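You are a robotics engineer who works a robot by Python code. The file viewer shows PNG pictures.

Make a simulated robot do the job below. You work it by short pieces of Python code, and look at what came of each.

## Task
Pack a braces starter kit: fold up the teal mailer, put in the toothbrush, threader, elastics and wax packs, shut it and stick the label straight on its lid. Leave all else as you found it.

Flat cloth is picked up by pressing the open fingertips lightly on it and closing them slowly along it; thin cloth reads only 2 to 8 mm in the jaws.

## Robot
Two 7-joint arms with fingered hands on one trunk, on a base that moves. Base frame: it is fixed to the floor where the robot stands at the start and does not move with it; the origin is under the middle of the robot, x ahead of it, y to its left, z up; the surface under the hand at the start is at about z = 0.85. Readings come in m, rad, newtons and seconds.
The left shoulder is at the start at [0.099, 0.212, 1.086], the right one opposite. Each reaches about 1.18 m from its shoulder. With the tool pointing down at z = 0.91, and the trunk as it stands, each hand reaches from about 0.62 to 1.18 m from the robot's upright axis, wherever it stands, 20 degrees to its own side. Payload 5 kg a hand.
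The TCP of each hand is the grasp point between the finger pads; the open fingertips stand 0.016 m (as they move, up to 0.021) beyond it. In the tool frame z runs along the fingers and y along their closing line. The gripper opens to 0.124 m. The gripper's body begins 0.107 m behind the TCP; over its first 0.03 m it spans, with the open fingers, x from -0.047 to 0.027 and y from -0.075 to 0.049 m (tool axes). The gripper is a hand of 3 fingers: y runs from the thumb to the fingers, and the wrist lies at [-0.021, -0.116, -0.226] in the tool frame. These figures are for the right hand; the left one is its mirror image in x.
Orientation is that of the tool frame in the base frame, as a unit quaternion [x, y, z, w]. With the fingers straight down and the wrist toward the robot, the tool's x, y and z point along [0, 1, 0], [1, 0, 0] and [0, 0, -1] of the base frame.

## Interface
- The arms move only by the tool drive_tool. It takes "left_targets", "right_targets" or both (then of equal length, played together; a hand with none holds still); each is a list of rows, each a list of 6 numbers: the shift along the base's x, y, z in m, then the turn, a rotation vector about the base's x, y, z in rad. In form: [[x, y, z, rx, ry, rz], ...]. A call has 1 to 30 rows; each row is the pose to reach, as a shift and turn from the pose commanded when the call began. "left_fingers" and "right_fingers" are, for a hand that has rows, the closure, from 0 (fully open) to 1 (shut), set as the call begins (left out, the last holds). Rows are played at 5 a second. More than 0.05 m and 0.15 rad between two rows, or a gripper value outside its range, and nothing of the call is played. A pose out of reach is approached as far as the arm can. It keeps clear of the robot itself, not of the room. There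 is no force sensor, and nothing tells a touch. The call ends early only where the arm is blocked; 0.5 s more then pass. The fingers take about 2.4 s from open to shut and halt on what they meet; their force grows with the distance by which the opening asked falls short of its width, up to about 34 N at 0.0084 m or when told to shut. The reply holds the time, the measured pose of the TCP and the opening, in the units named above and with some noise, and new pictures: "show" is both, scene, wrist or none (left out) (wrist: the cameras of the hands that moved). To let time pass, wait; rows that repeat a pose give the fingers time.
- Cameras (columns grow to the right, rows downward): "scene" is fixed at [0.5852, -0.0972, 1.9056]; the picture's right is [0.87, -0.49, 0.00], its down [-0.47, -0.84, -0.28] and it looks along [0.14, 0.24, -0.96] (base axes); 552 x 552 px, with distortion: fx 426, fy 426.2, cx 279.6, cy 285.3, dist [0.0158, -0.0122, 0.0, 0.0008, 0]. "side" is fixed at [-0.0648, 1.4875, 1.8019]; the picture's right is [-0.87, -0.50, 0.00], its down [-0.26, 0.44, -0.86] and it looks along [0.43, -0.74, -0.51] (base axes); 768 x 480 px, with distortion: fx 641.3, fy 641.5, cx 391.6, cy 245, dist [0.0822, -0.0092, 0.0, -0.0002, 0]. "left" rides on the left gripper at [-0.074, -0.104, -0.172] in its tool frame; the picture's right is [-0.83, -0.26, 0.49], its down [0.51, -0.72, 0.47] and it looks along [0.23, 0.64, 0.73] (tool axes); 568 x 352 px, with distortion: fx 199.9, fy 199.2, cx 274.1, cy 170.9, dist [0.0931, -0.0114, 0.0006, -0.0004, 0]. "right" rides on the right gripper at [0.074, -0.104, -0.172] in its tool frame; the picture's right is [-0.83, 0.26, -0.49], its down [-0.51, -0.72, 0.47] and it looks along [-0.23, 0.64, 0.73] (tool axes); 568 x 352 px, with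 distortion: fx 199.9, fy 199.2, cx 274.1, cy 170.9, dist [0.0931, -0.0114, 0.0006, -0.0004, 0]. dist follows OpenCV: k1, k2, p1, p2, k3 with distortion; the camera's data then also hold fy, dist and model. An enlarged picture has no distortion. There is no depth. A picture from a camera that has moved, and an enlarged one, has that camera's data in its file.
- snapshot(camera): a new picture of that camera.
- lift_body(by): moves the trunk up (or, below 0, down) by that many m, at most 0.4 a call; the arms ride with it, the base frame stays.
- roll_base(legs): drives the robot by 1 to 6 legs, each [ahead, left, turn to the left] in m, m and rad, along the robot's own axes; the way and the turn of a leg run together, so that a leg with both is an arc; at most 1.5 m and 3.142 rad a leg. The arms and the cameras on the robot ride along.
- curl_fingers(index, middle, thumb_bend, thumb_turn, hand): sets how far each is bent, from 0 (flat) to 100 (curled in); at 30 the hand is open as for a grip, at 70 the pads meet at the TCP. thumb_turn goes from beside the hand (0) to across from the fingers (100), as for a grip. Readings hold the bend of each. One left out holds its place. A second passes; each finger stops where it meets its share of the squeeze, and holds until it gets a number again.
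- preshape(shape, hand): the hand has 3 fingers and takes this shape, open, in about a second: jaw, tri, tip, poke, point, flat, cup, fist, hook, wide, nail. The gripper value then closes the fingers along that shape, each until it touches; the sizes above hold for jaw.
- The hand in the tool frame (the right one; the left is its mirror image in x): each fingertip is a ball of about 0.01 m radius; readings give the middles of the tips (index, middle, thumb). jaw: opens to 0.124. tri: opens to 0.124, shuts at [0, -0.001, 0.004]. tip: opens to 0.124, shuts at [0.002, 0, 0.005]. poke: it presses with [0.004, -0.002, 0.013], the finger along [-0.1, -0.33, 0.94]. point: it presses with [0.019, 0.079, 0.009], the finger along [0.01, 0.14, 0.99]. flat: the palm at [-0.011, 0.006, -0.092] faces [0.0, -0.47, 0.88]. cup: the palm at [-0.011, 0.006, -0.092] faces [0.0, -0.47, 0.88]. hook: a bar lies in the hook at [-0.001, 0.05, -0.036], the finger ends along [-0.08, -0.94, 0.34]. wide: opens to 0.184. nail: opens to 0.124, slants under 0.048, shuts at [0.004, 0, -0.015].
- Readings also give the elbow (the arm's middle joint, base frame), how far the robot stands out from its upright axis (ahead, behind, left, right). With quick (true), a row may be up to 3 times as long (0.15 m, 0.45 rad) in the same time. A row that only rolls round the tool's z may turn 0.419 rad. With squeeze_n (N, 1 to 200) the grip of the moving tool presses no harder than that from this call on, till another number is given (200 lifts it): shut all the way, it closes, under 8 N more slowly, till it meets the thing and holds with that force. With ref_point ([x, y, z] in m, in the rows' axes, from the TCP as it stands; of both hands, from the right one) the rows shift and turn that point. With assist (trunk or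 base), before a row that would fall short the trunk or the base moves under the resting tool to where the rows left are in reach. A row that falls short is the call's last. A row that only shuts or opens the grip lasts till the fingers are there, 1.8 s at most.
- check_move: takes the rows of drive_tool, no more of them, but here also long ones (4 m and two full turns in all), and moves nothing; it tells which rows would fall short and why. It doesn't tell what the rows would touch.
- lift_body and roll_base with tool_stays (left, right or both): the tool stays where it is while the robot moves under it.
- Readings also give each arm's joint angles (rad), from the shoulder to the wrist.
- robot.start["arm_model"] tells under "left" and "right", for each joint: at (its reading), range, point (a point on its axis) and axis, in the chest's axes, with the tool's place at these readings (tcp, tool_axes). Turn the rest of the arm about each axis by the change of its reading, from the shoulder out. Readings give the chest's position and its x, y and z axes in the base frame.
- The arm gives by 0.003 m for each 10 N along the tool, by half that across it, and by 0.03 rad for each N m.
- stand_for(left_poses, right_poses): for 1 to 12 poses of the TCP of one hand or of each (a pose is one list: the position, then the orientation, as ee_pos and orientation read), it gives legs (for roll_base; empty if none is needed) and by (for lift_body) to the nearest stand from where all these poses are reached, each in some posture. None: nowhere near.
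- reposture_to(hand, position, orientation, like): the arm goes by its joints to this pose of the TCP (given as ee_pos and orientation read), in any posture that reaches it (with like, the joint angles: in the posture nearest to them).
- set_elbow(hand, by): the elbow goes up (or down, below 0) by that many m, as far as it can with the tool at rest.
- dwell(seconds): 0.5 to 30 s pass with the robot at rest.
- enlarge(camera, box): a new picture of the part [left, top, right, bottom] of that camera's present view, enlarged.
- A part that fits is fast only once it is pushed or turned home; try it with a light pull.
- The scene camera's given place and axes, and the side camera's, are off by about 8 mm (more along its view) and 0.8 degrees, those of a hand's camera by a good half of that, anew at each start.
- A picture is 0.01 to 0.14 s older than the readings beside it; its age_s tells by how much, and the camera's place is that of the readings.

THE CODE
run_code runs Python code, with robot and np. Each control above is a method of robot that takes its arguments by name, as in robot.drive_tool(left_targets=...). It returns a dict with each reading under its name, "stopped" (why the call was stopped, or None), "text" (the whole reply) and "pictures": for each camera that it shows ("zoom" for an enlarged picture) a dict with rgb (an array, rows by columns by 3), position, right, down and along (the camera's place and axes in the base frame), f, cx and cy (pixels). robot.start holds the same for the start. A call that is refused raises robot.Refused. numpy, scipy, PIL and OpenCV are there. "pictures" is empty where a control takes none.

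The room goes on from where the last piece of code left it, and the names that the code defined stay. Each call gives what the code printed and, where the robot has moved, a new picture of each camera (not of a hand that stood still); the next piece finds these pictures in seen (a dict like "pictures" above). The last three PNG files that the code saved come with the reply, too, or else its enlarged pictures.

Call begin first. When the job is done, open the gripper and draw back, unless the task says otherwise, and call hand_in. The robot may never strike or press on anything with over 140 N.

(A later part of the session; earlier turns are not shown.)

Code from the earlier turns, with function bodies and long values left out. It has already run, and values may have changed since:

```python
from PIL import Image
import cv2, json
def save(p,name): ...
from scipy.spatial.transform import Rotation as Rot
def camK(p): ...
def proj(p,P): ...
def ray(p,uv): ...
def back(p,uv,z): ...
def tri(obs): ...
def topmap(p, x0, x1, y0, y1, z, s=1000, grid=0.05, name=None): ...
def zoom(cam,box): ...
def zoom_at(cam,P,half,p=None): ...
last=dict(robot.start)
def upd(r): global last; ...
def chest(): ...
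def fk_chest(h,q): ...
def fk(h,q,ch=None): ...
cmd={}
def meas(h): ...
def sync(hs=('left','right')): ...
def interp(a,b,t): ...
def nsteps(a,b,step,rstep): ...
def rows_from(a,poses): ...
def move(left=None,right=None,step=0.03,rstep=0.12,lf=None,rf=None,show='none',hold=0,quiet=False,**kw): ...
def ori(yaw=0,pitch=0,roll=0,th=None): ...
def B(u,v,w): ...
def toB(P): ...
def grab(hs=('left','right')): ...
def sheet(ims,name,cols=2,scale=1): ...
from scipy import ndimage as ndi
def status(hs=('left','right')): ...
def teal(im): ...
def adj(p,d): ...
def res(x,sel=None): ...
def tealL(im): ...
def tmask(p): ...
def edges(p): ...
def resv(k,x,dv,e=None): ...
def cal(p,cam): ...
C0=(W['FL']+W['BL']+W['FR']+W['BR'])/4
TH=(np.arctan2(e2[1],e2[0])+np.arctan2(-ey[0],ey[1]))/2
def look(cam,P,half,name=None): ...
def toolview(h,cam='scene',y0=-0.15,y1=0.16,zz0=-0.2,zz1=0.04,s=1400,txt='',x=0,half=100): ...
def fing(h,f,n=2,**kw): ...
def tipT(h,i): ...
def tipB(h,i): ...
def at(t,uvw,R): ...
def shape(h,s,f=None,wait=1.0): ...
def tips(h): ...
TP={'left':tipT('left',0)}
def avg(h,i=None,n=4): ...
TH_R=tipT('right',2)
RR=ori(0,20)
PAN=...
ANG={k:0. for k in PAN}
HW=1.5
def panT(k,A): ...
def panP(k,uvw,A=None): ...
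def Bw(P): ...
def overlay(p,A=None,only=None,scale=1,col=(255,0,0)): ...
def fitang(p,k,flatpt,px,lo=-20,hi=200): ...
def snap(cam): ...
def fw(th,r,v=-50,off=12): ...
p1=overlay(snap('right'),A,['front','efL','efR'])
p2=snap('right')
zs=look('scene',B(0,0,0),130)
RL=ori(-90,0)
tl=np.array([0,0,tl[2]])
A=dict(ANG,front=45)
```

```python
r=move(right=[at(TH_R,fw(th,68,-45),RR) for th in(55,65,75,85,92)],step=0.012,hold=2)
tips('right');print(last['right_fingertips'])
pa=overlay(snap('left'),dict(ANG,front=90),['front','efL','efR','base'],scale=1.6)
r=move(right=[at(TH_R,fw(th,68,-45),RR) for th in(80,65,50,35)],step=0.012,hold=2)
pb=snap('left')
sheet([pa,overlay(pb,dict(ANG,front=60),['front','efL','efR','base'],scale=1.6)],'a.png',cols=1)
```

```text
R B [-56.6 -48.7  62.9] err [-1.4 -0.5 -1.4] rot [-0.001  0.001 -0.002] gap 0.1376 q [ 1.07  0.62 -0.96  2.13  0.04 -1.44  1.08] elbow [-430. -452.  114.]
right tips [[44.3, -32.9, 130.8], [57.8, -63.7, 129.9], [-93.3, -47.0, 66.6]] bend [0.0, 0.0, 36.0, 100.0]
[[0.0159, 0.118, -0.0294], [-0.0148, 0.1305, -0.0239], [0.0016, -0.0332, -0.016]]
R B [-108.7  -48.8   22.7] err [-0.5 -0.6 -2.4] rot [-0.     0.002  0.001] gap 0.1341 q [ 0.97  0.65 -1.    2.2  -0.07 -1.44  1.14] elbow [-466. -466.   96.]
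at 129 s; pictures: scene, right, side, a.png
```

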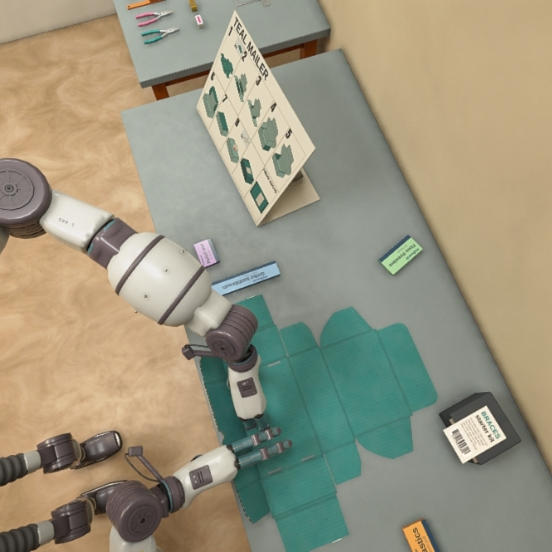

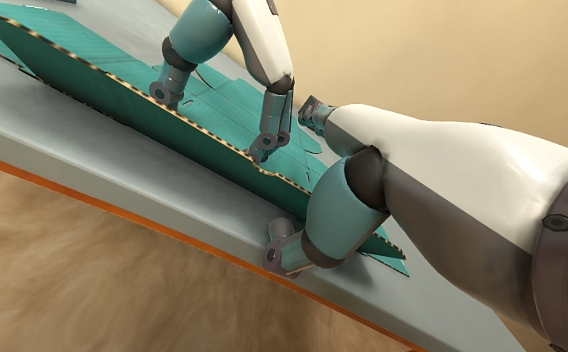

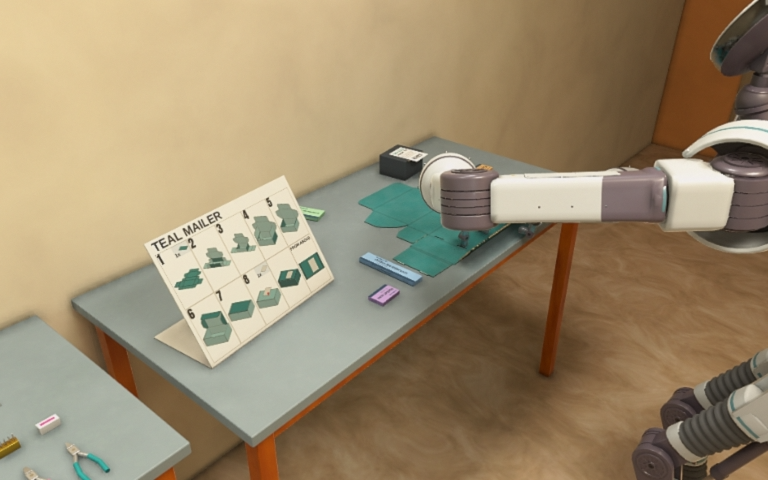

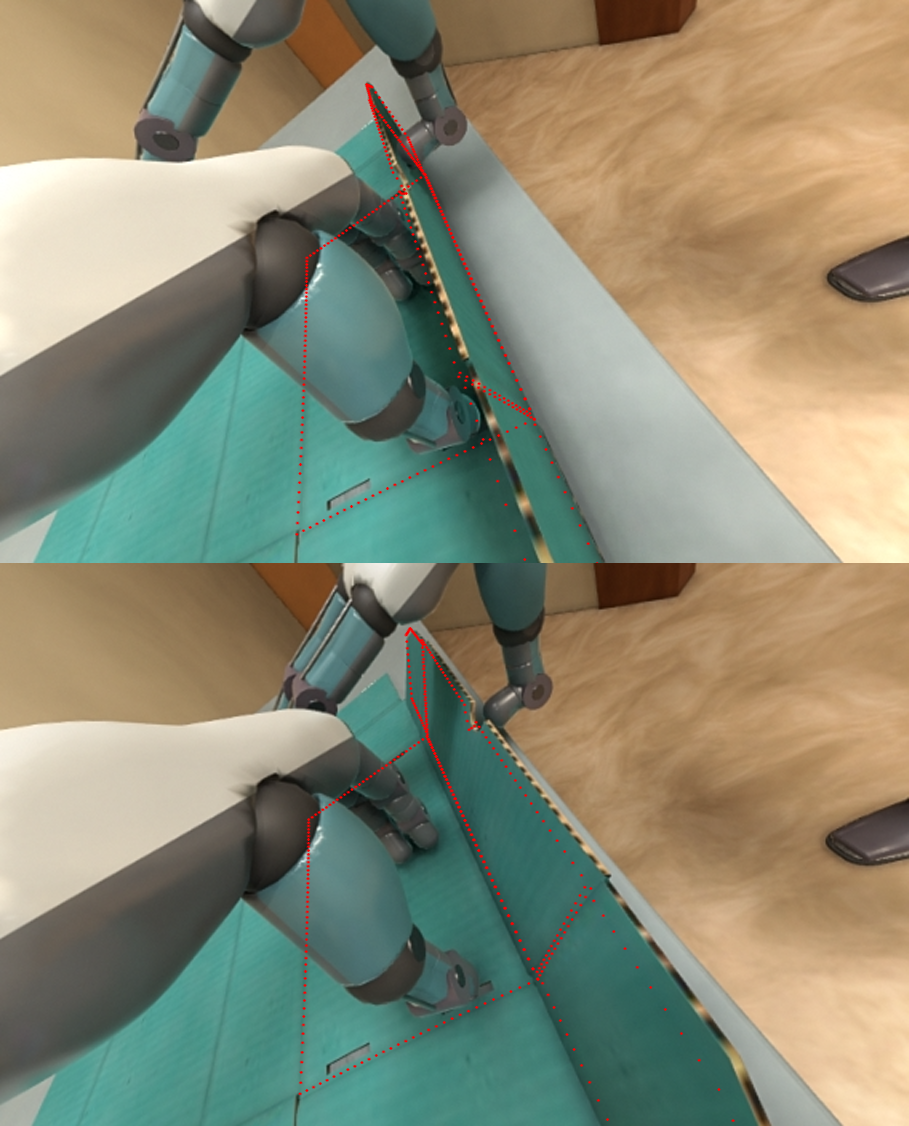

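```python
print(fitang(pb,'front',(-159.3,118),np.array([607,315])/1.6-0.2))
upd(robot.dwell(seconds=15)); pc=snap('left')
r=move(left=[at(tl,(-45,55,25),RL),at(tl,(0,55,25),RL),at(tl,(0,55,8),RL)],step=0.012,hold=1); tips('left')
r=move(right=[at(TH_R,fw(th,68,-45),RR) for th in(50,65,80,92,104,114,124)],step=0.012,hold=2)
tips('right');print(last['right_fingertips'])
pa=snap('left')
r=move(right=[at(TH_R,fw(th,68,-45),RR) for th in(110,95,80,65)],step=0.012,hold=2)
pd=snap('left'); F=['front','efL','efR','base']
sheet([overlay(pb,dict(ANG,front=54),F),overlay(pc,dict(ANG,front=54),F),overlay(pa,dict(ANG,front=120),F),overlay(pd,dict(ANG,front=88),F)],'a.png',cols=2,scale=1.2)
```

```text
(np.float64(3.925084664721556), np.float64(55.5))
L B [ 0.8 53.8 16.7] err [ 0.8 -1.2  4.3] rot [-0.006 -0.003 -0.002] gap 0.0808 q [ 1.87  0.59 -1.79  1.42  2.08 -0.85 -1.02] elbow [-285.  462.  370.]
left tips [[-8.4, 4.9, 12.4], [15.8, 5.7, 12.3], [0.9, 106.0, 12.9]] bend [45.0, 44.0, 44.0, 99.0]
R B [-15.7 -49.2  58.1] err [ 1.8 -1.  -0.9] rot [-0.003 -0.    -0.002] gap 0.137 q [ 1.1   0.59 -0.95  2.04  0.06 -1.38  1.06] elbow [-415. -443.  117.]
right tips [[85.1, -33.4, 126.1], [98.6, -64.1, 125.3], [-50.7, -46.9, 62.8]] bend [0.0, 0.0, 36.0, 100.0]
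[[0.0159, 0.118, -0.0294], [-0.0148, 0.1305, -0.0239], [0.0022, -0.0312, -0.0164]]
R B [-84.4 -49.9  50.1] err [ 0.8 -1.7 -2.4] rot [-0.003 -0.    -0.002] gap 0.1341 q [ 1.02  0.64 -0.98  2.19 -0.01 -1.46  1.11] elbow [-445. -455.  105.]
at 152 s; pictures: scene, right, left, side, a.png
```

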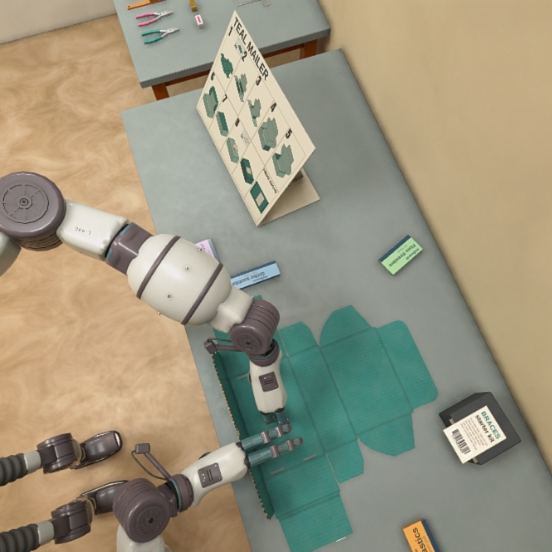

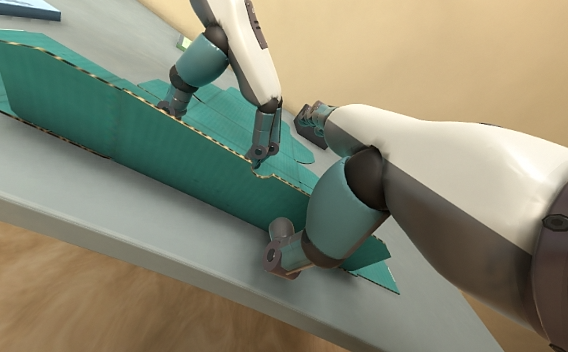

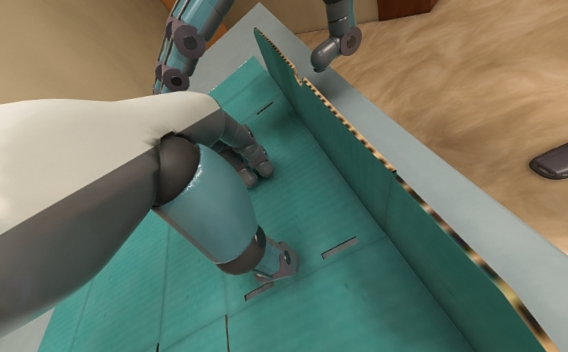

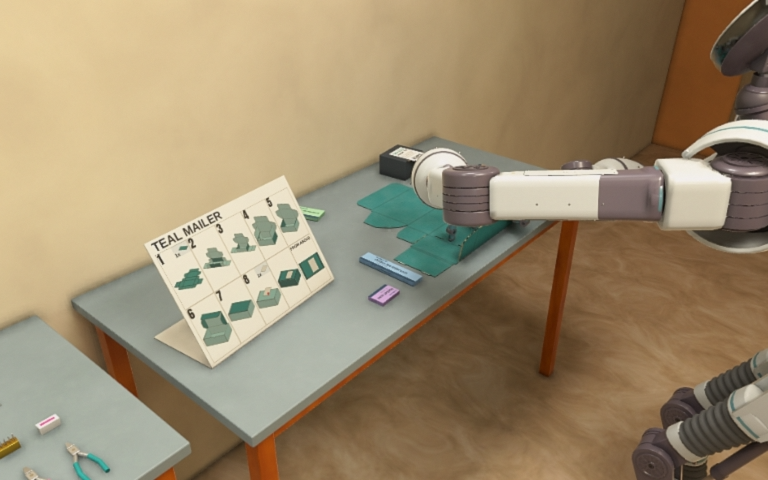

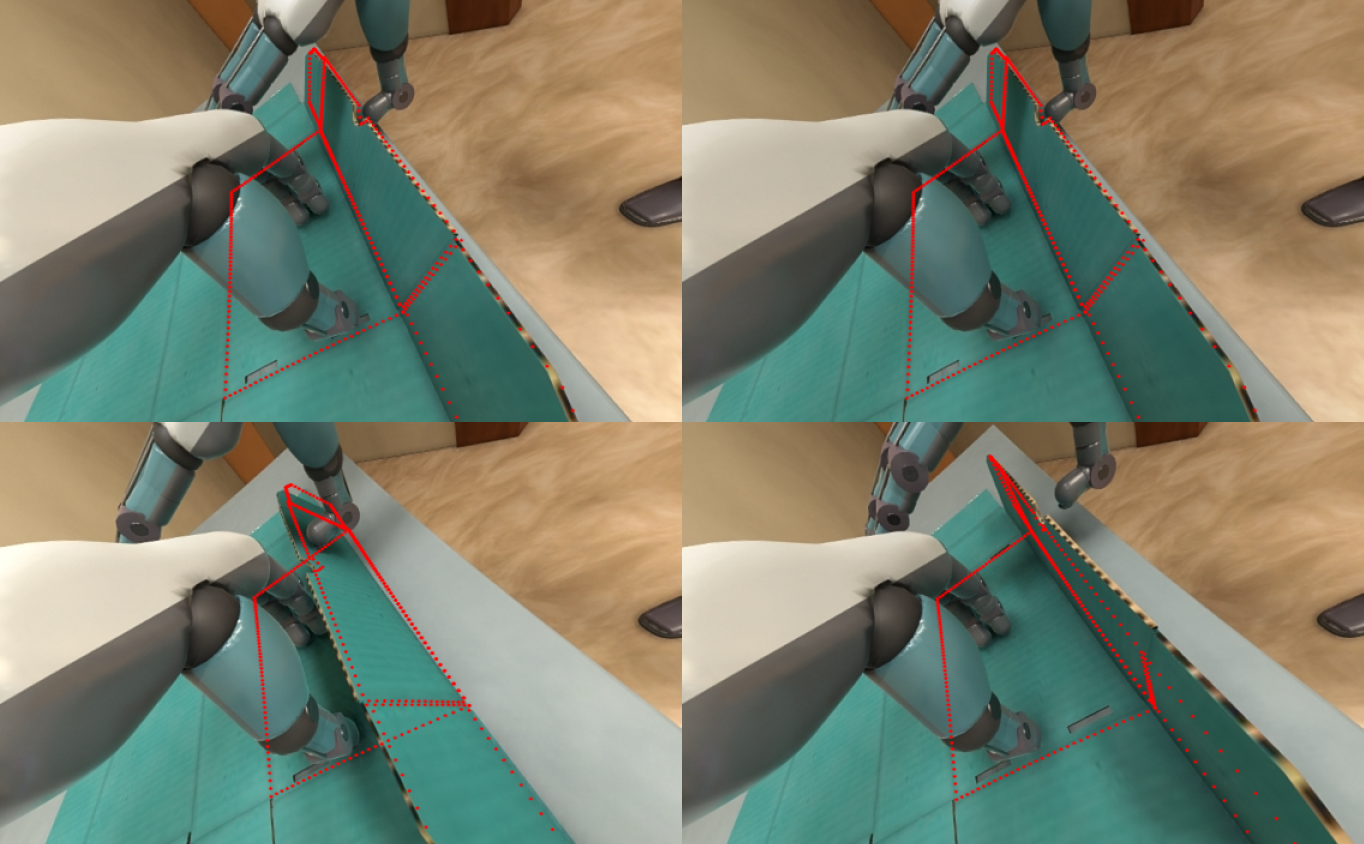

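```python
from matplotlib.path import Path as MPath
def inpoly(poly,P):
    poly=np.asarray(poly,float); x,y=P[:,0],P[:,1]; c=np.zeros(len(P),bool)
    for a,b in zip(poly,np.roll(poly,-1,0)):
        if a[1]==b[1]: continue
        c^=((a[1]>y)!=(b[1]>y))&(x<(b[0]-a[0])*(y-a[1])/(b[1]-a[1])+a[0])
    return c
```

```text
Traceback (most recent call last):
  File "code23", line 1, in <module>
    from matplotlib.path import Path as MPath
ModuleNotFoundError: No module named 'matplotlib'
at 152 s; pictures: none, as the robot has not moved
```

```python
def inpoly(poly,P):
    poly=np.asarray(poly,float); x,y=P[:,0],P[:,1]; c=np.zeros(len(P),bool)
    for a,b in zip(poly,np.roll(poly,-1,0)):
        if a[1]==b[1]: continue
        c^=((a[1]>y)!=(b[1]>y))&(x<(b[0]-a[0])*(y-a[1])/(b[1]-a[1])+a[0])
    return c
SAMP={}
def mksamp():
  for k,(par,hp,d,poly) in PAN.items():
    poly=np.array(poly,float); Q=[];Nn=[]
    for a,b in zip(poly,np.roll(poly,-1,0)):
        L=np.linalg.norm(b-a); n=int(L/4)
        if n<1: continue
        t=(b-a)/L; nn=np.array([t[1],-t[0]])
        if inpoly(poly,np.array([(a+b)/2+nn*0.5]))[0]: nn=-nn
        for j in range(n):
            q=a+(b-a)*(j+.5)/n
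            hinge=False
            for k2,(par2,hp2,d2,poly2) in PAN.items():
                if (par2==k or k2==par) and inpoly(poly2,np.array([q+nn*2.6]))[0]: hinge=True
            if not hinge: Q.append(q);Nn.append(nn)
    SAMP[k]=(np.array(Q).reshape(-1,2),np.array(Nn).reshape(-1,2))
mksamp()
def poseT(dp):
    T=np.eye(4); T[:3,:3]=Rot.from_euler('xyz',[dp[4],dp[5],dp[2]],degrees=True).as_matrix(); T[:3,3]=[dp[0],dp[1],dp[3]]; return T
def allT(A,dp): 
    T0=poseT(dp); return {k:T0@panT(k,A) for k in PAN}
def track(pics,free=(),pose=(0,1,2),rng=(10,6,4,2.5,2),commit=True,A0=None,dp0=None,verbose=True,skip=()):
    global C0,TH
    A=dict(ANG if A0 is None else A0); dp=np.zeros(6) if dp0 is None else np.array(dp0,float); free=list(free); pose=list(pose)
    tt=[cv2.GaussianBlur(teal(p['rgb']),(0,0),0.6) for p in pics]
    for R_ in [r for r in rng for _ in range(2)]:
        Ts=allT(A,dp); obs=[]
        for p,t in zip(pics,tt):
            cb=toB(p['position']); H,Wd=t.shape
            for k,(Q,Nn) in SAMP.items():
                if len(Q)==0 or k in skip: continue
                T=Ts[k]; cl=np.linalg.inv(T)@np.r_[cb,1]; w=HW+np.sign(cl[2]-HW)*1.4
                L=np.c_[Q,np.full(len(Q),w)]; P=L@T[:3,:3].T+T[:3,3]
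                vis=np.ones(len(Q),bool)
                for k2 in PAN:
                    if k2==k: continue
                    Ti=np.linalg.inv(Ts[k2]); a=(Ti@np.r_[cb,1])[:3]; b=P@Ti[:3,:3].T+Ti[:3,3]
                    s=(HW-a[2])/(b[:,2]-a[2]+1e-9); vis&=~((s>0)&(s<0.995)&inpoly(PAN[k2][3],(a+(b-a)*s[:,None])[:,:2]))
                uv=proj(p,Bw(P)); tg=np.c_[Nn[:,1],-Nn[:,0],np.zeros(len(Q))]@T[:3,:3].T
                ut=proj(p,Bw(P+tg))-uv; ut/=np.linalg.norm(ut,axis=1,keepdims=True)+1e-9
                un=np.c_[ut[:,1],-ut[:,0]]; uo=proj(p,Bw(P+np.c_[Nn,np.zeros(len(Q))]@T[:3,:3].T))-uv
                un*=np.sign((un*uo).sum(1))[:,None]
                ppm=p['f']/np.linalg.norm(P-cb,axis=1)
                vis&=(uv[:,0]>3)&(uv[:,1]>3)&(uv[:,0]<Wd-4)&(uv[:,1]<H-4)&(np.abs((un*uo).sum(1))>0.08*ppm)
                if vis.sum()==0: continue
                L,uv,un,ppm=L[vis],uv[vis],un[vis],ppm[vis]
                ss=np.linspace(-1,1,41); S=ss[None]*np.maximum(R_*ppm,2)[:,None]
                G=lambda o:ndi.map_coordinates(t,[uv[:,1:2]+un[:,1:2]*(S+o),uv[:,:1]+un[:,:1]*(S+o)],order=1,mode='nearest')
                a,b=G(-1.2),G(1.2); sc=(a-b)*(a>0.25)*(b<0.36)*(1-0.3*ss**2)
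                j=sc.argmax(1); ok=(sc.max(1)>0.14)&(j>0)&(j<40)
                if ok.sum(): obs.append((p,k,L[ok],(uv+un*S[np.arange(len(j)),j][:,None])[ok],un[ok],ppm[ok]))
        def rs(x):
            d=dp.copy(); d[pose]=x[:len(pose)]; A2=dict(A); A2.update(zip(free,x[len(pose):])); Ts=allT(A2,d)
            return np.concatenate([((proj(p,Bw(L@Ts[k][:3,:3].T+Ts[k][:3,3]))-m)*un).sum(1)/ppm for p,k,L,m,un,ppm in obs])
        x=np.r_[dp[pose],[A[k] for k in free]]; r0=rs(x)
        J=np.stack([(rs(x+0.1*e)-r0)/0.1 for e in np.eye(len(x))],1); dx=np.zeros(len(x))
        for _ in range(6):
            rr=r0+J@dx; w=1/(1+(rr/(R_*0.3))**2)**2; Hh=J.T@(J*w[:,None])+np.eye(len(x))*0.05; dx=-np.linalg.solve(Hh,J.T@(w*r0))
        x=x+dx; dp[pose]=x[:len(pose)]; A.update(zip(free,x[len(pose):]))
    sd=np.sqrt(np.diag(np.linalg.inv(Hh)))
    if verbose: print('dp',np.round(dp,1),{k:(round(float(A[k]),1),round(float(s),1)) for k,s in zip(free,sd[len(pose):])},'n',len(rr),'med',round(float(np.median(np.abs(rr))),2))
    if commit:
        C0=B(dp[0],dp[1],0); TH+=np.radians(dp[2]); ANG.update(A)
    return A,dp
C00=C0.copy();TH0=TH
zs=look('scene',B(80,0,0),150); pl=snap('left'); pr=snap('right')
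ANG['front']=80
track([zs,pl,pr],['front','efL','efR'])
track([pb],['front'],pose=(),commit=False,A0=dict(ANG,front=55),dp0=None,verbose=False)
sheet([overlay(zs),overlay(pl),overlay(pr)],'a.png',cols=2)
```

```text
dp [ 3.7 -2.1  2.1  0.   0.   0. ] {'front': (81.9, 0.1), 'efL': (0.1, 0.3), 'efR': (0.2, 0.2)} n 984 med 0.42
at 152 s; pictures: a.png
```

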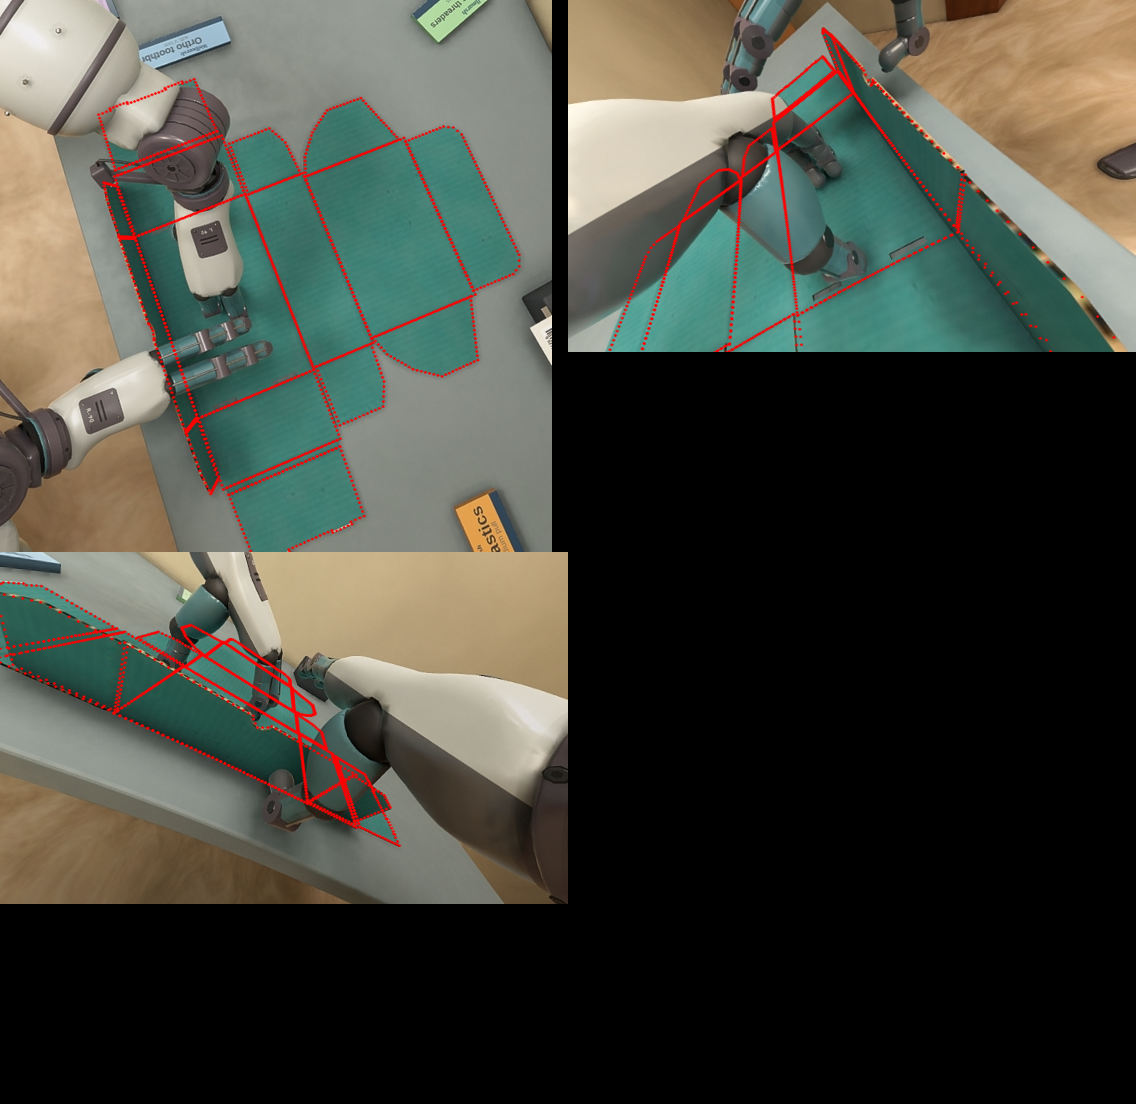

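```python
RR=ori(0,20); RL=ori(-90,0)
r=move(left=[(cmd['left'][0]+[0,0,0.017],cmd['left'][1]),at(tl,(5,55,25),RL),at(tl,(5,55,6),RL)],step=0.012,hold=1); tips('left')
r=move(right=[at(TH_R,fw(th,68,-45),RR) for th in(70,80,92,104,114,123,131)],step=0.012,hold=2)
track([look('scene',B(80,0,0),150),snap('left')],['front'],A0=dict(ANG,front=126))
r=move(right=[at(TH_R,fw(th,68,-45),RR) for th in(115,100,85,70)],step=0.012,hold=2)
track([look('scene',B(80,0,0),150),snap('left'),snap('right')],['front'],A0=dict(ANG,front=88))
r=move(right=[at(TH_R,(-130,-60,130),RR),at(TH_R,(-60,-200,200),ori(0,10))],left=[(cmd['left'][0]+[0,0,0.06],RL),at(tl,(20,100,180),ori(-60,0))],step=0.03)
```

```text
L B [ 4.4 54.6 17.6] err [-0.6 -0.4  7.2] rot [-0.007 -0.01  -0.004] gap 0.08 q [ 1.88  0.58 -1.79  1.42  2.07 -0.82 -0.98] elbow [-273.  471.  373.]
left tips [[-5.4, 4.6, 12.8], [20.7, 4.8, 12.8], [4.6, 106.5, 14.2]] bend [44.0, 44.0, 45.0, 99.0]
R B [-10.6 -48.4  55.9] err [-0.5 -0.2  0.8] rot [-0.004 -0.001 -0.006] gap 0.136 q [ 1.11  0.6  -0.95  2.    0.08 -1.33  1.03] elbow [-434. -427.  122.]
dp [ 0.1  0.2 -0.   0.   0.   0. ] {'front': (133.0, 0.2)} n 659 med 0.42
R B [-81.6 -48.   54.8] err [-1.5  0.2 -0.9] rot [-0.004 -0.004 -0.006] gap 0.1341 q [ 1.04  0.66 -0.97  2.17  0.03 -1.42  1.09] elbow [-463. -448.  113.]
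dp [-0.3 -0.2  0.1  0.   0.   0. ] {'front': (89.4, 0.1)} n 948 med 0.42
L B [ 17.3 102.8 182.5] err [-2.7  2.8 -1.9] rot [ 0.001 -0.004  0.003] gap 0.0806 q [ 2.26  0.72 -1.99  1.67  1.88 -0.68 -0.2 ] elbow [-310.  531.  514.]
R B [ -26.9 -204.   185.7] err [ 1.9 -0.8 -3.2] rot [-0.003 -0.003 -0.001] gap 0.1342 q [ 1.24  0.87 -0.72  2.08  0.63 -1.43  0.83] elbow [-456. -527.  223.]
at 161 s; pictures: scene, right, left, side, 173_zoom.png, 177_zoom.png
```

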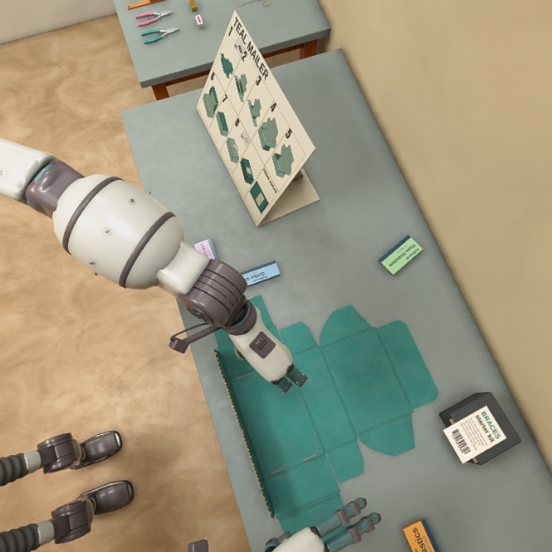

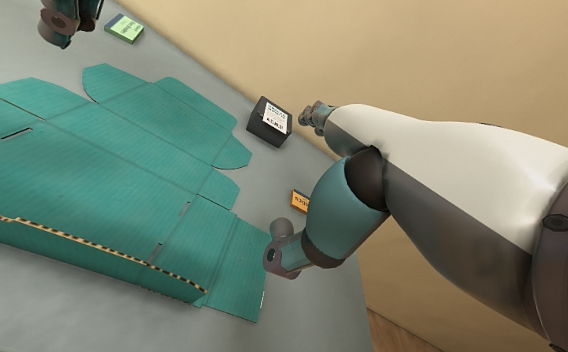

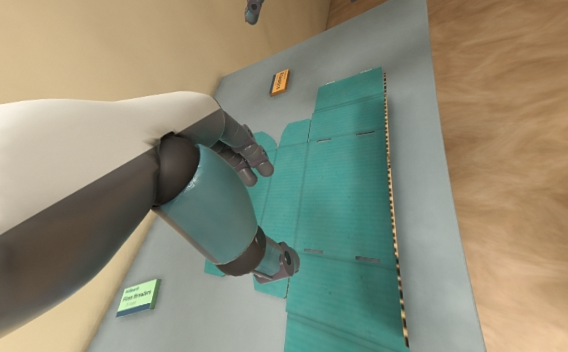

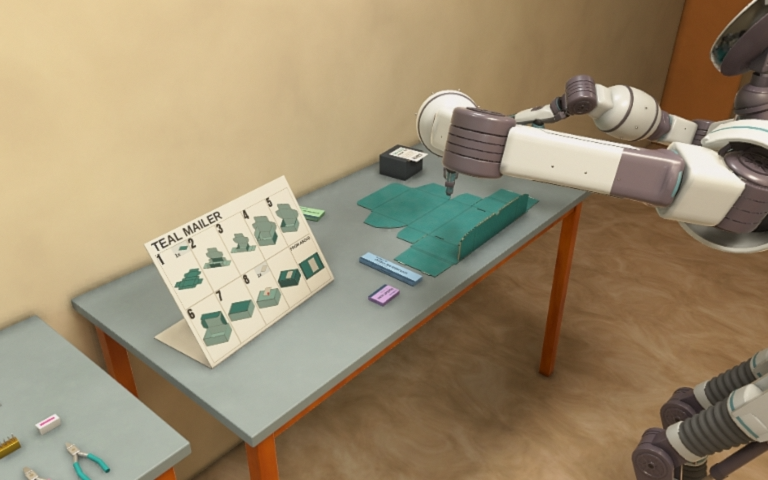

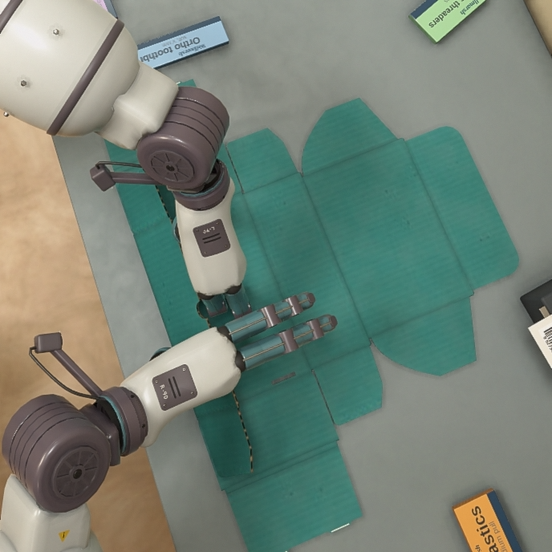

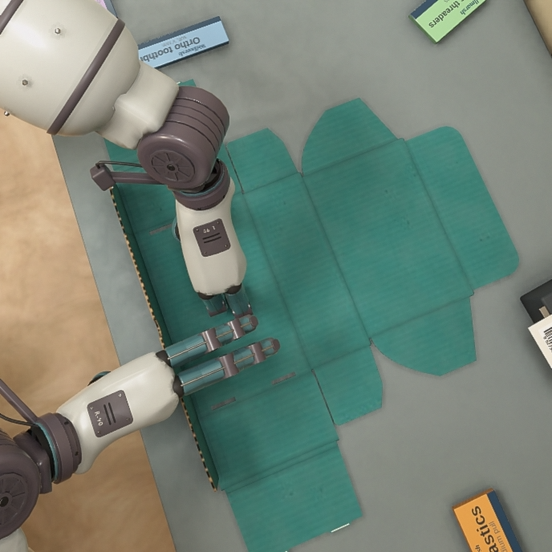

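```python
def nopic(): Image.fromarray(np.zeros((8,8,3),np.uint8)).save('n.png')
r=move(left=(B(-40,300,250),ori(-30,10)),right=(B(20,-60,330),ori(0,10)),step=0.045,quiet=True)
r=move(right=(B(20,0,330),ori(0,0,80)),step=0.045,rstep=0.14)
ims=[]
shape('right','nail',0.62); ims.append(toolview('right',txt='nail .62',y0=-0.08,y1=0.1,zz0=-0.08,zz1=0.02,s=3500,half=55))
fing('right',0.8,8); ims.append(toolview('right',txt='nail .8',y0=-0.08,y1=0.1,zz0=-0.08,zz1=0.02,s=3500,half=55))
fing('right',0.7,8); ims.append(toolview('right',txt='nail .7',y0=-0.08,y1=0.1,zz0=-0.08,zz1=0.02,s=3500,half=55))
upd(robot.curl_fingers(middle=0,hand='right')); upd(robot.dwell(seconds=1.5))
upd(robot.curl_fingers(thumb_bend=100,hand='right')); upd(robot.dwell(seconds=1.5))
ims.append(toolview('right',txt='ihook',y0=-0.08,y1=0.1,zz0=-0.08,zz1=0.02,s=3500,half=55))
sheet(ims,'a.png',cols=2)
```

```text
R B [ 20.6   1.6 329.3] err [ 0.6  1.6 -0.7] rot [-0.005 -0.001  0.002] gap 0.1342 q [ 1.02  0.34 -0.22  1.84  1.21 -1.02  1.  ] elbow [-419. -331.   71.]
nail .62 [64.0, 93.0, 45.0, 100.0] [[0.0033, 0.0325, -0.0136], [-0.013, -0.0039, -0.0562], [0.003, -0.0337, -0.0159]] 0.0474
nail .8 [72.0, 93.0, 50.0, 100.0] [[0.0052, 0.0222, -0.0137], [-0.0127, -0.0036, -0.0574], [0.0025, -0.0234, -0.0166]] 0.0241
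nail .7 [69.0, 93.0, 50.0, 100.0] [[0.0038, 0.0292, -0.014], [-0.0127, -0.0036, -0.0574], [0.0027, -0.0297, -0.0171]] 0.0369
ihook [56.0, 0.0, 100.0, 88.0] [[0.0028, 0.0412, -0.0107], [-0.0152, 0.1315, -0.0242], [0.0047, 0.0271, -0.0173]] 0.0002
at 182 s; pictures: scene, right, left, side, a.png
```

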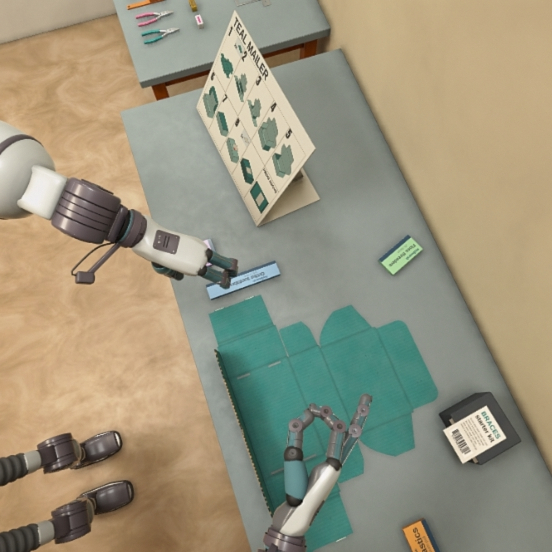

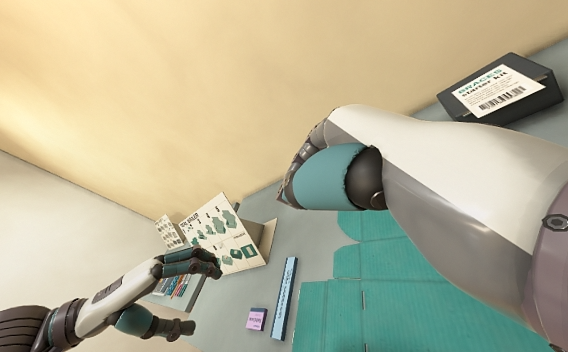

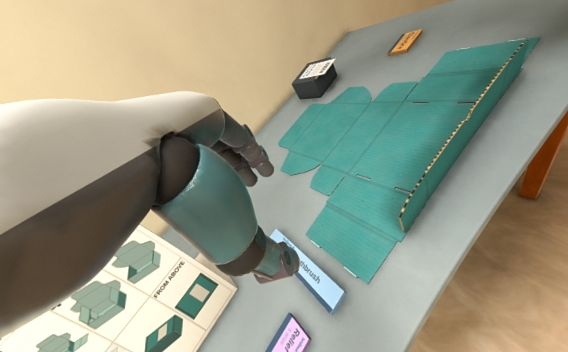

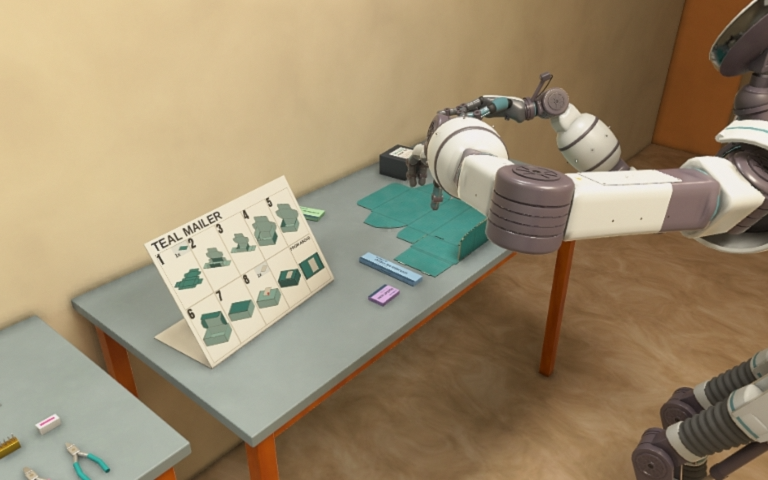

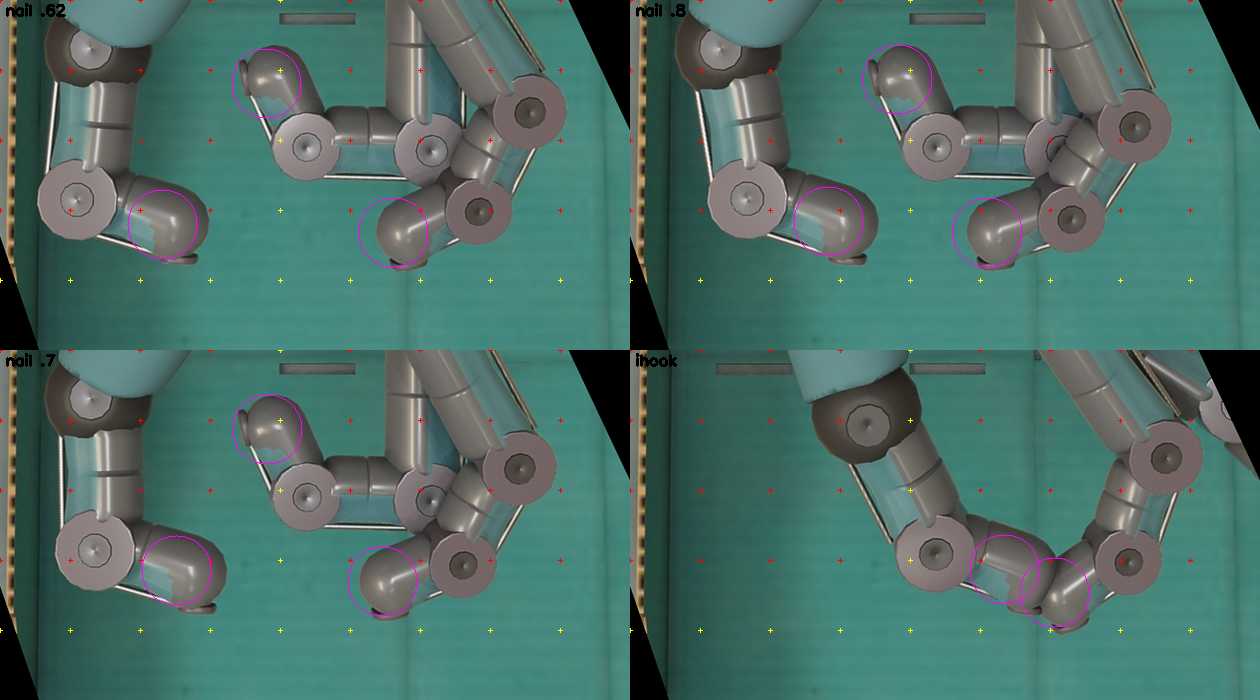

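```python
def ihook(h):
    shape(h,'nail',0.7,wait=0.5)
    upd(robot.curl_fingers(middle=0,thumb_bend=20,hand=h)); upd(robot.dwell(seconds=0.5))
    upd(robot.curl_fingers(thumb_turn=0,hand=h)); upd(robot.dwell(seconds=1.5))
    print(last[h+'_fingertips'],last[h+'_bend'])
ihook('right')
Image.fromarray(toolview('right',txt='ihook',y0=-0.08,y1=0.15,zz0=-0.15,zz1=0.02,s=2500,half=60)).save('a.png')
r=move(right=[(B(20,-100,300),ori(0,0,20)),(B(20,-150,250),ori(0,0,0))],step=0.045,rstep=0.14,quiet=True)
r=upd(robot.roll_base(legs=[[0.17,0,0]])); sync(); print(r['stopped'],last['robot x, y, heading'],last['stands out'])
track([look('scene',B(80,0,0),150)],[])
status()
TI=tipT('right',0)
c=robot.check_move(right_targets=rows_from(cmd['right'],[at(TI,(410,-30,80),ori(0,0)),at(TI,(410,-30,12),ori(0,0))]),left_targets=rows_from(cmd['left'],[at(tl,(280,80,100),ori(-70,0)),at(tl,(280,80,8),ori(-70,0))]))
print(c['text'])
```

```text
[[0.0037, 0.0284, -0.0132], [-0.015, 0.1267, -0.0207], [0.1142, -0.0672, -0.0549]] [70.0, 3.0, 21.0, 31.0]
ihook [70.0, 3.0, 21.0, 31.0] [[0.0037, 0.0284, -0.0132], [-0.015, 0.1267, -0.0207], [0.1142, -0.0672, -0.0549]] 0.1364
None [0.0041, 0.0152, -0.181] [0.934, 0.26, 0.739, 0.577]
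dp [ 0.3  0.  -0.   0.   0.   0. ] {} n 484 med 0.29
L B [131. 296. 246.] err [0. 0. 0.] rot [0. 0. 0.] gap 0.0806 q [ 2.49  1.21 -2.11  2.02  1.39 -0.66  0.43] elbow [-322.  677.  502.]
R B [ 193.8 -156.6  249.7] err [0. 0. 0.] rot [0. 0. 0.] gap 0.1586 q [ 1.48  0.65 -0.76  1.85  0.76 -1.68  0.75] elbow [-182. -464.  252.]
every row is in reach
left fingertips at the last pose, as now bent (base frame): [[0.87, -0.125, 0.86], [0.894, -0.12, 0.86], [0.858, -0.024, 0.861]]
right fingertips at the last pose, as now bent (base frame): [[0.98, -0.2, 0.863], [1.079, -0.234, 0.873], [0.928, -0.06, 0.952]]
at 197 s; pictures: scene, right, left, side, a.png
```

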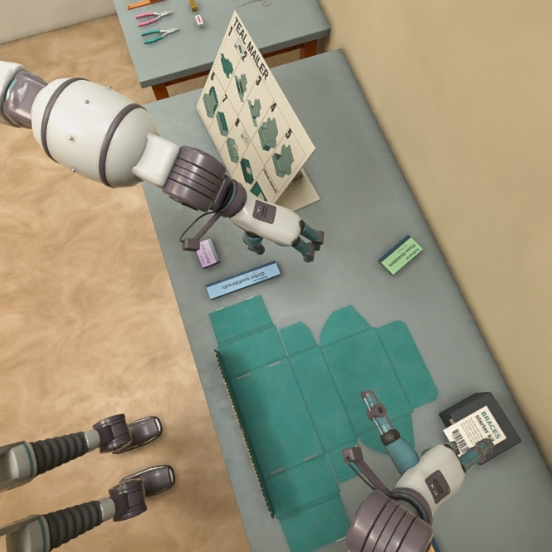

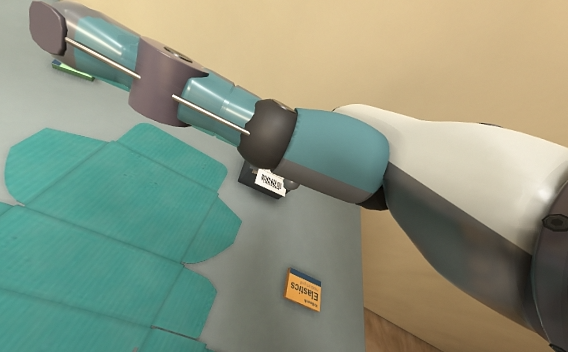

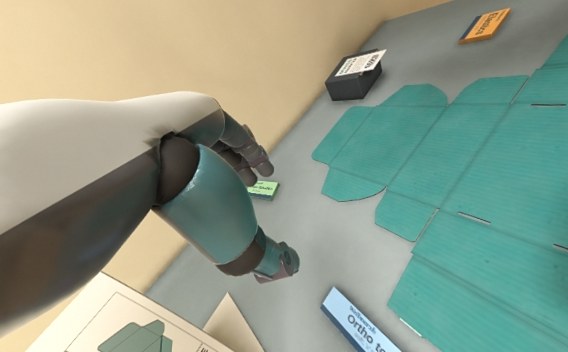

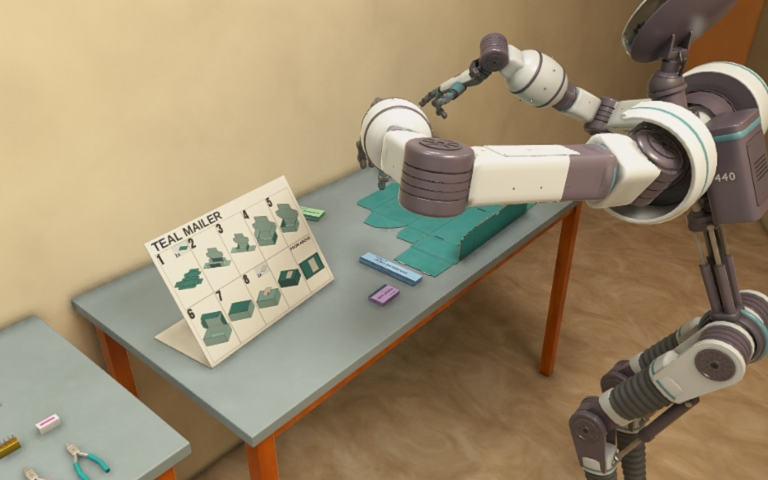

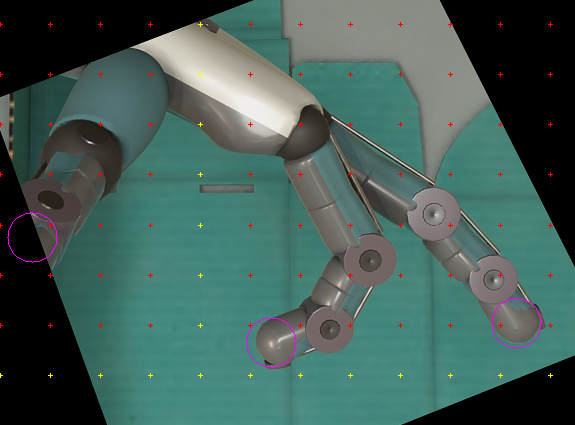

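```python
for b,t in[(20,0),(50,0),(75,0),(100,0),(100,30),(60,30)]:
    upd(robot.curl_fingers(thumb_bend=b,thumb_turn=t,hand='right')); upd(robot.dwell(seconds=1.5)); print(b,t,last['right_fingertips'],last['right_bend'])
nopic()
```

```text
20 0 [[0.0037, 0.0284, -0.0132], [-0.0154, 0.1315, -0.0235], [0.1343, -0.0441, -0.1027]] [70.0, 0.0, 24.0, 3.0]
50 0 [[0.0037, 0.0284, -0.0132], [-0.0154, 0.1315, -0.0235], [0.1254, -0.0047, -0.0933]] [70.0, 0.0, 39.0, 8.0]
75 0 [[0.0037, 0.0284, -0.0132], [-0.0154, 0.1315, -0.0235], [0.1163, 0.0156, -0.0756]] [70.0, 0.0, 34.0, 11.0]
100 0 [[0.0037, 0.0284, -0.0132], [-0.0154, 0.1315, -0.0235], [0.0489, 0.05, -0.0616]] [70.0, 0.0, 100.0, 20.0]
100 30 [[0.0037, 0.0284, -0.0132], [-0.0154, 0.1315, -0.0235], [0.0452, 0.047, -0.0532]] [70.0, 0.0, 100.0, 27.0]
60 30 [[0.0037, 0.0284, -0.0132], [-0.0154, 0.1315, -0.0235], [0.0997, -0.0131, -0.0402]] [70.0, 0.0, 37.0, 28.0]
at 212 s; pictures: scene, right, side, n.png
```

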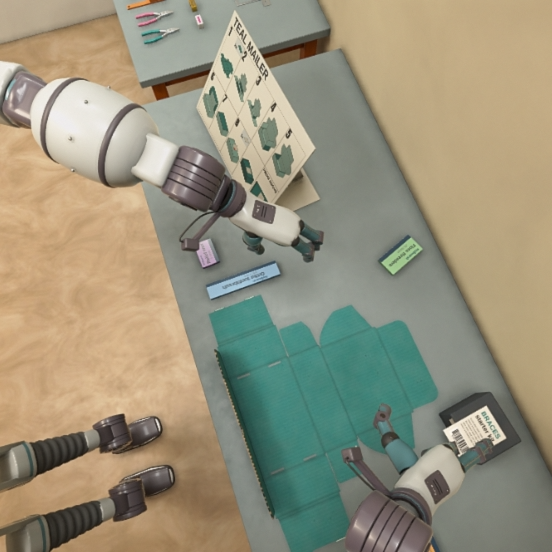

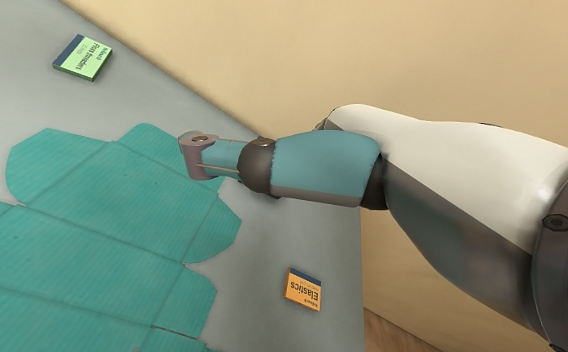

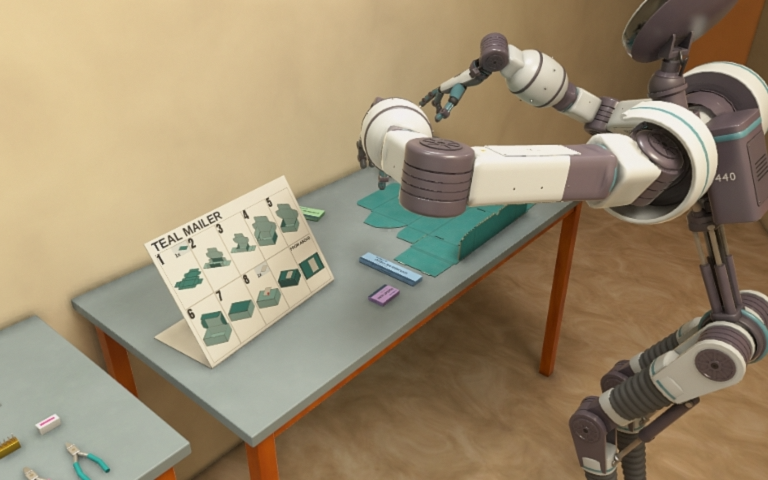

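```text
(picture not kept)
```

```python
upd(robot.curl_fingers(thumb_bend=100,thumb_turn=0,hand='right')); upd(robot.dwell(seconds=1.5))
TI=tipT('right',0); RL=ori(-80,0); RR=ori(15,0)
r=move(left=[at(tl,(200,130,230),ori(-50,0)),at(tl,(240,55,120),RL),at(tl,(240,50,25),RL)],right=[at(TI,(300,-130,220),RR),at(TI,(405,-60,120),RR),at(TI,(405,-55,30),RR)],step=0.035)
r=move(left=at(tl,(240,50,8),RL),right=at(TI,(405,-55,13),RR),step=0.006,hold=2); tips('left'); tips('right')
for w in(10,8):
    r=move(right=at(TI,(405,-55,w),RR),quiet=True); print(w,np.round(avg('right',0,2),1),tipT('right',0))
za=look('right',B(385,-55,0),35); zb=look('scene',B(385,-55,0),46); zc=look('side',B(385,-55,0),40)
sheet([za,zb],'a.png')
```

```text
L B [241.3  46.7  30.9] err [ 1.3 -3.3  1.5] rot [-0.004 -0.004  0.002] gap 0.0806 q [ 1.89  0.52 -1.78  1.27  2.07 -0.8  -0.87] elbow [-87. 442. 376.]
R B [379.4 -67.   15.2] err [ 0.8 -1.1 -1.6] rot [ 0.     0.    -0.001] gap 0.055 q [ 1.45  0.3  -0.89  1.07  0.71 -1.08  0.27] elbow [-126. -305.  205.]
L B [240.8  47.   16.6] err [ 0.8 -3.   4.2] rot [-0.008 -0.008  0.006] gap 0.0799 q [ 1.88  0.52 -1.8   1.26  2.08 -0.78 -0.88] elbow [-85. 440. 372.]
R B [379.  -67.   -0.5] err [ 0.5 -1.  -0.3] rot [ 0.     0.    -0.001] gap 0.055 q [ 1.44  0.29 -0.89  1.05  0.7  -1.06  0.27] elbow [-126. -304.  198.]
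left tips [[241.7, -3.5, 11.6], [264.9, 0.0, 12.0], [231.4, 97.3, 13.8]] bend [44.0, 44.0, 44.0, 99.0]
right tips [[405.5, -56.1, 12.7], [510.1, -47.9, 23.0], [415.3, -4.8, 61.1]] bend [70.0, 0.0, 100.0, 19.0]
10 [405.8 -54.5   9.5] [ 0.0037  0.0284 -0.0132]
8 [404.5 -54.5   9.6] [ 0.0043  0.0276 -0.0148]
at 225 s; pictures: scene, right, left, side, a.png
```

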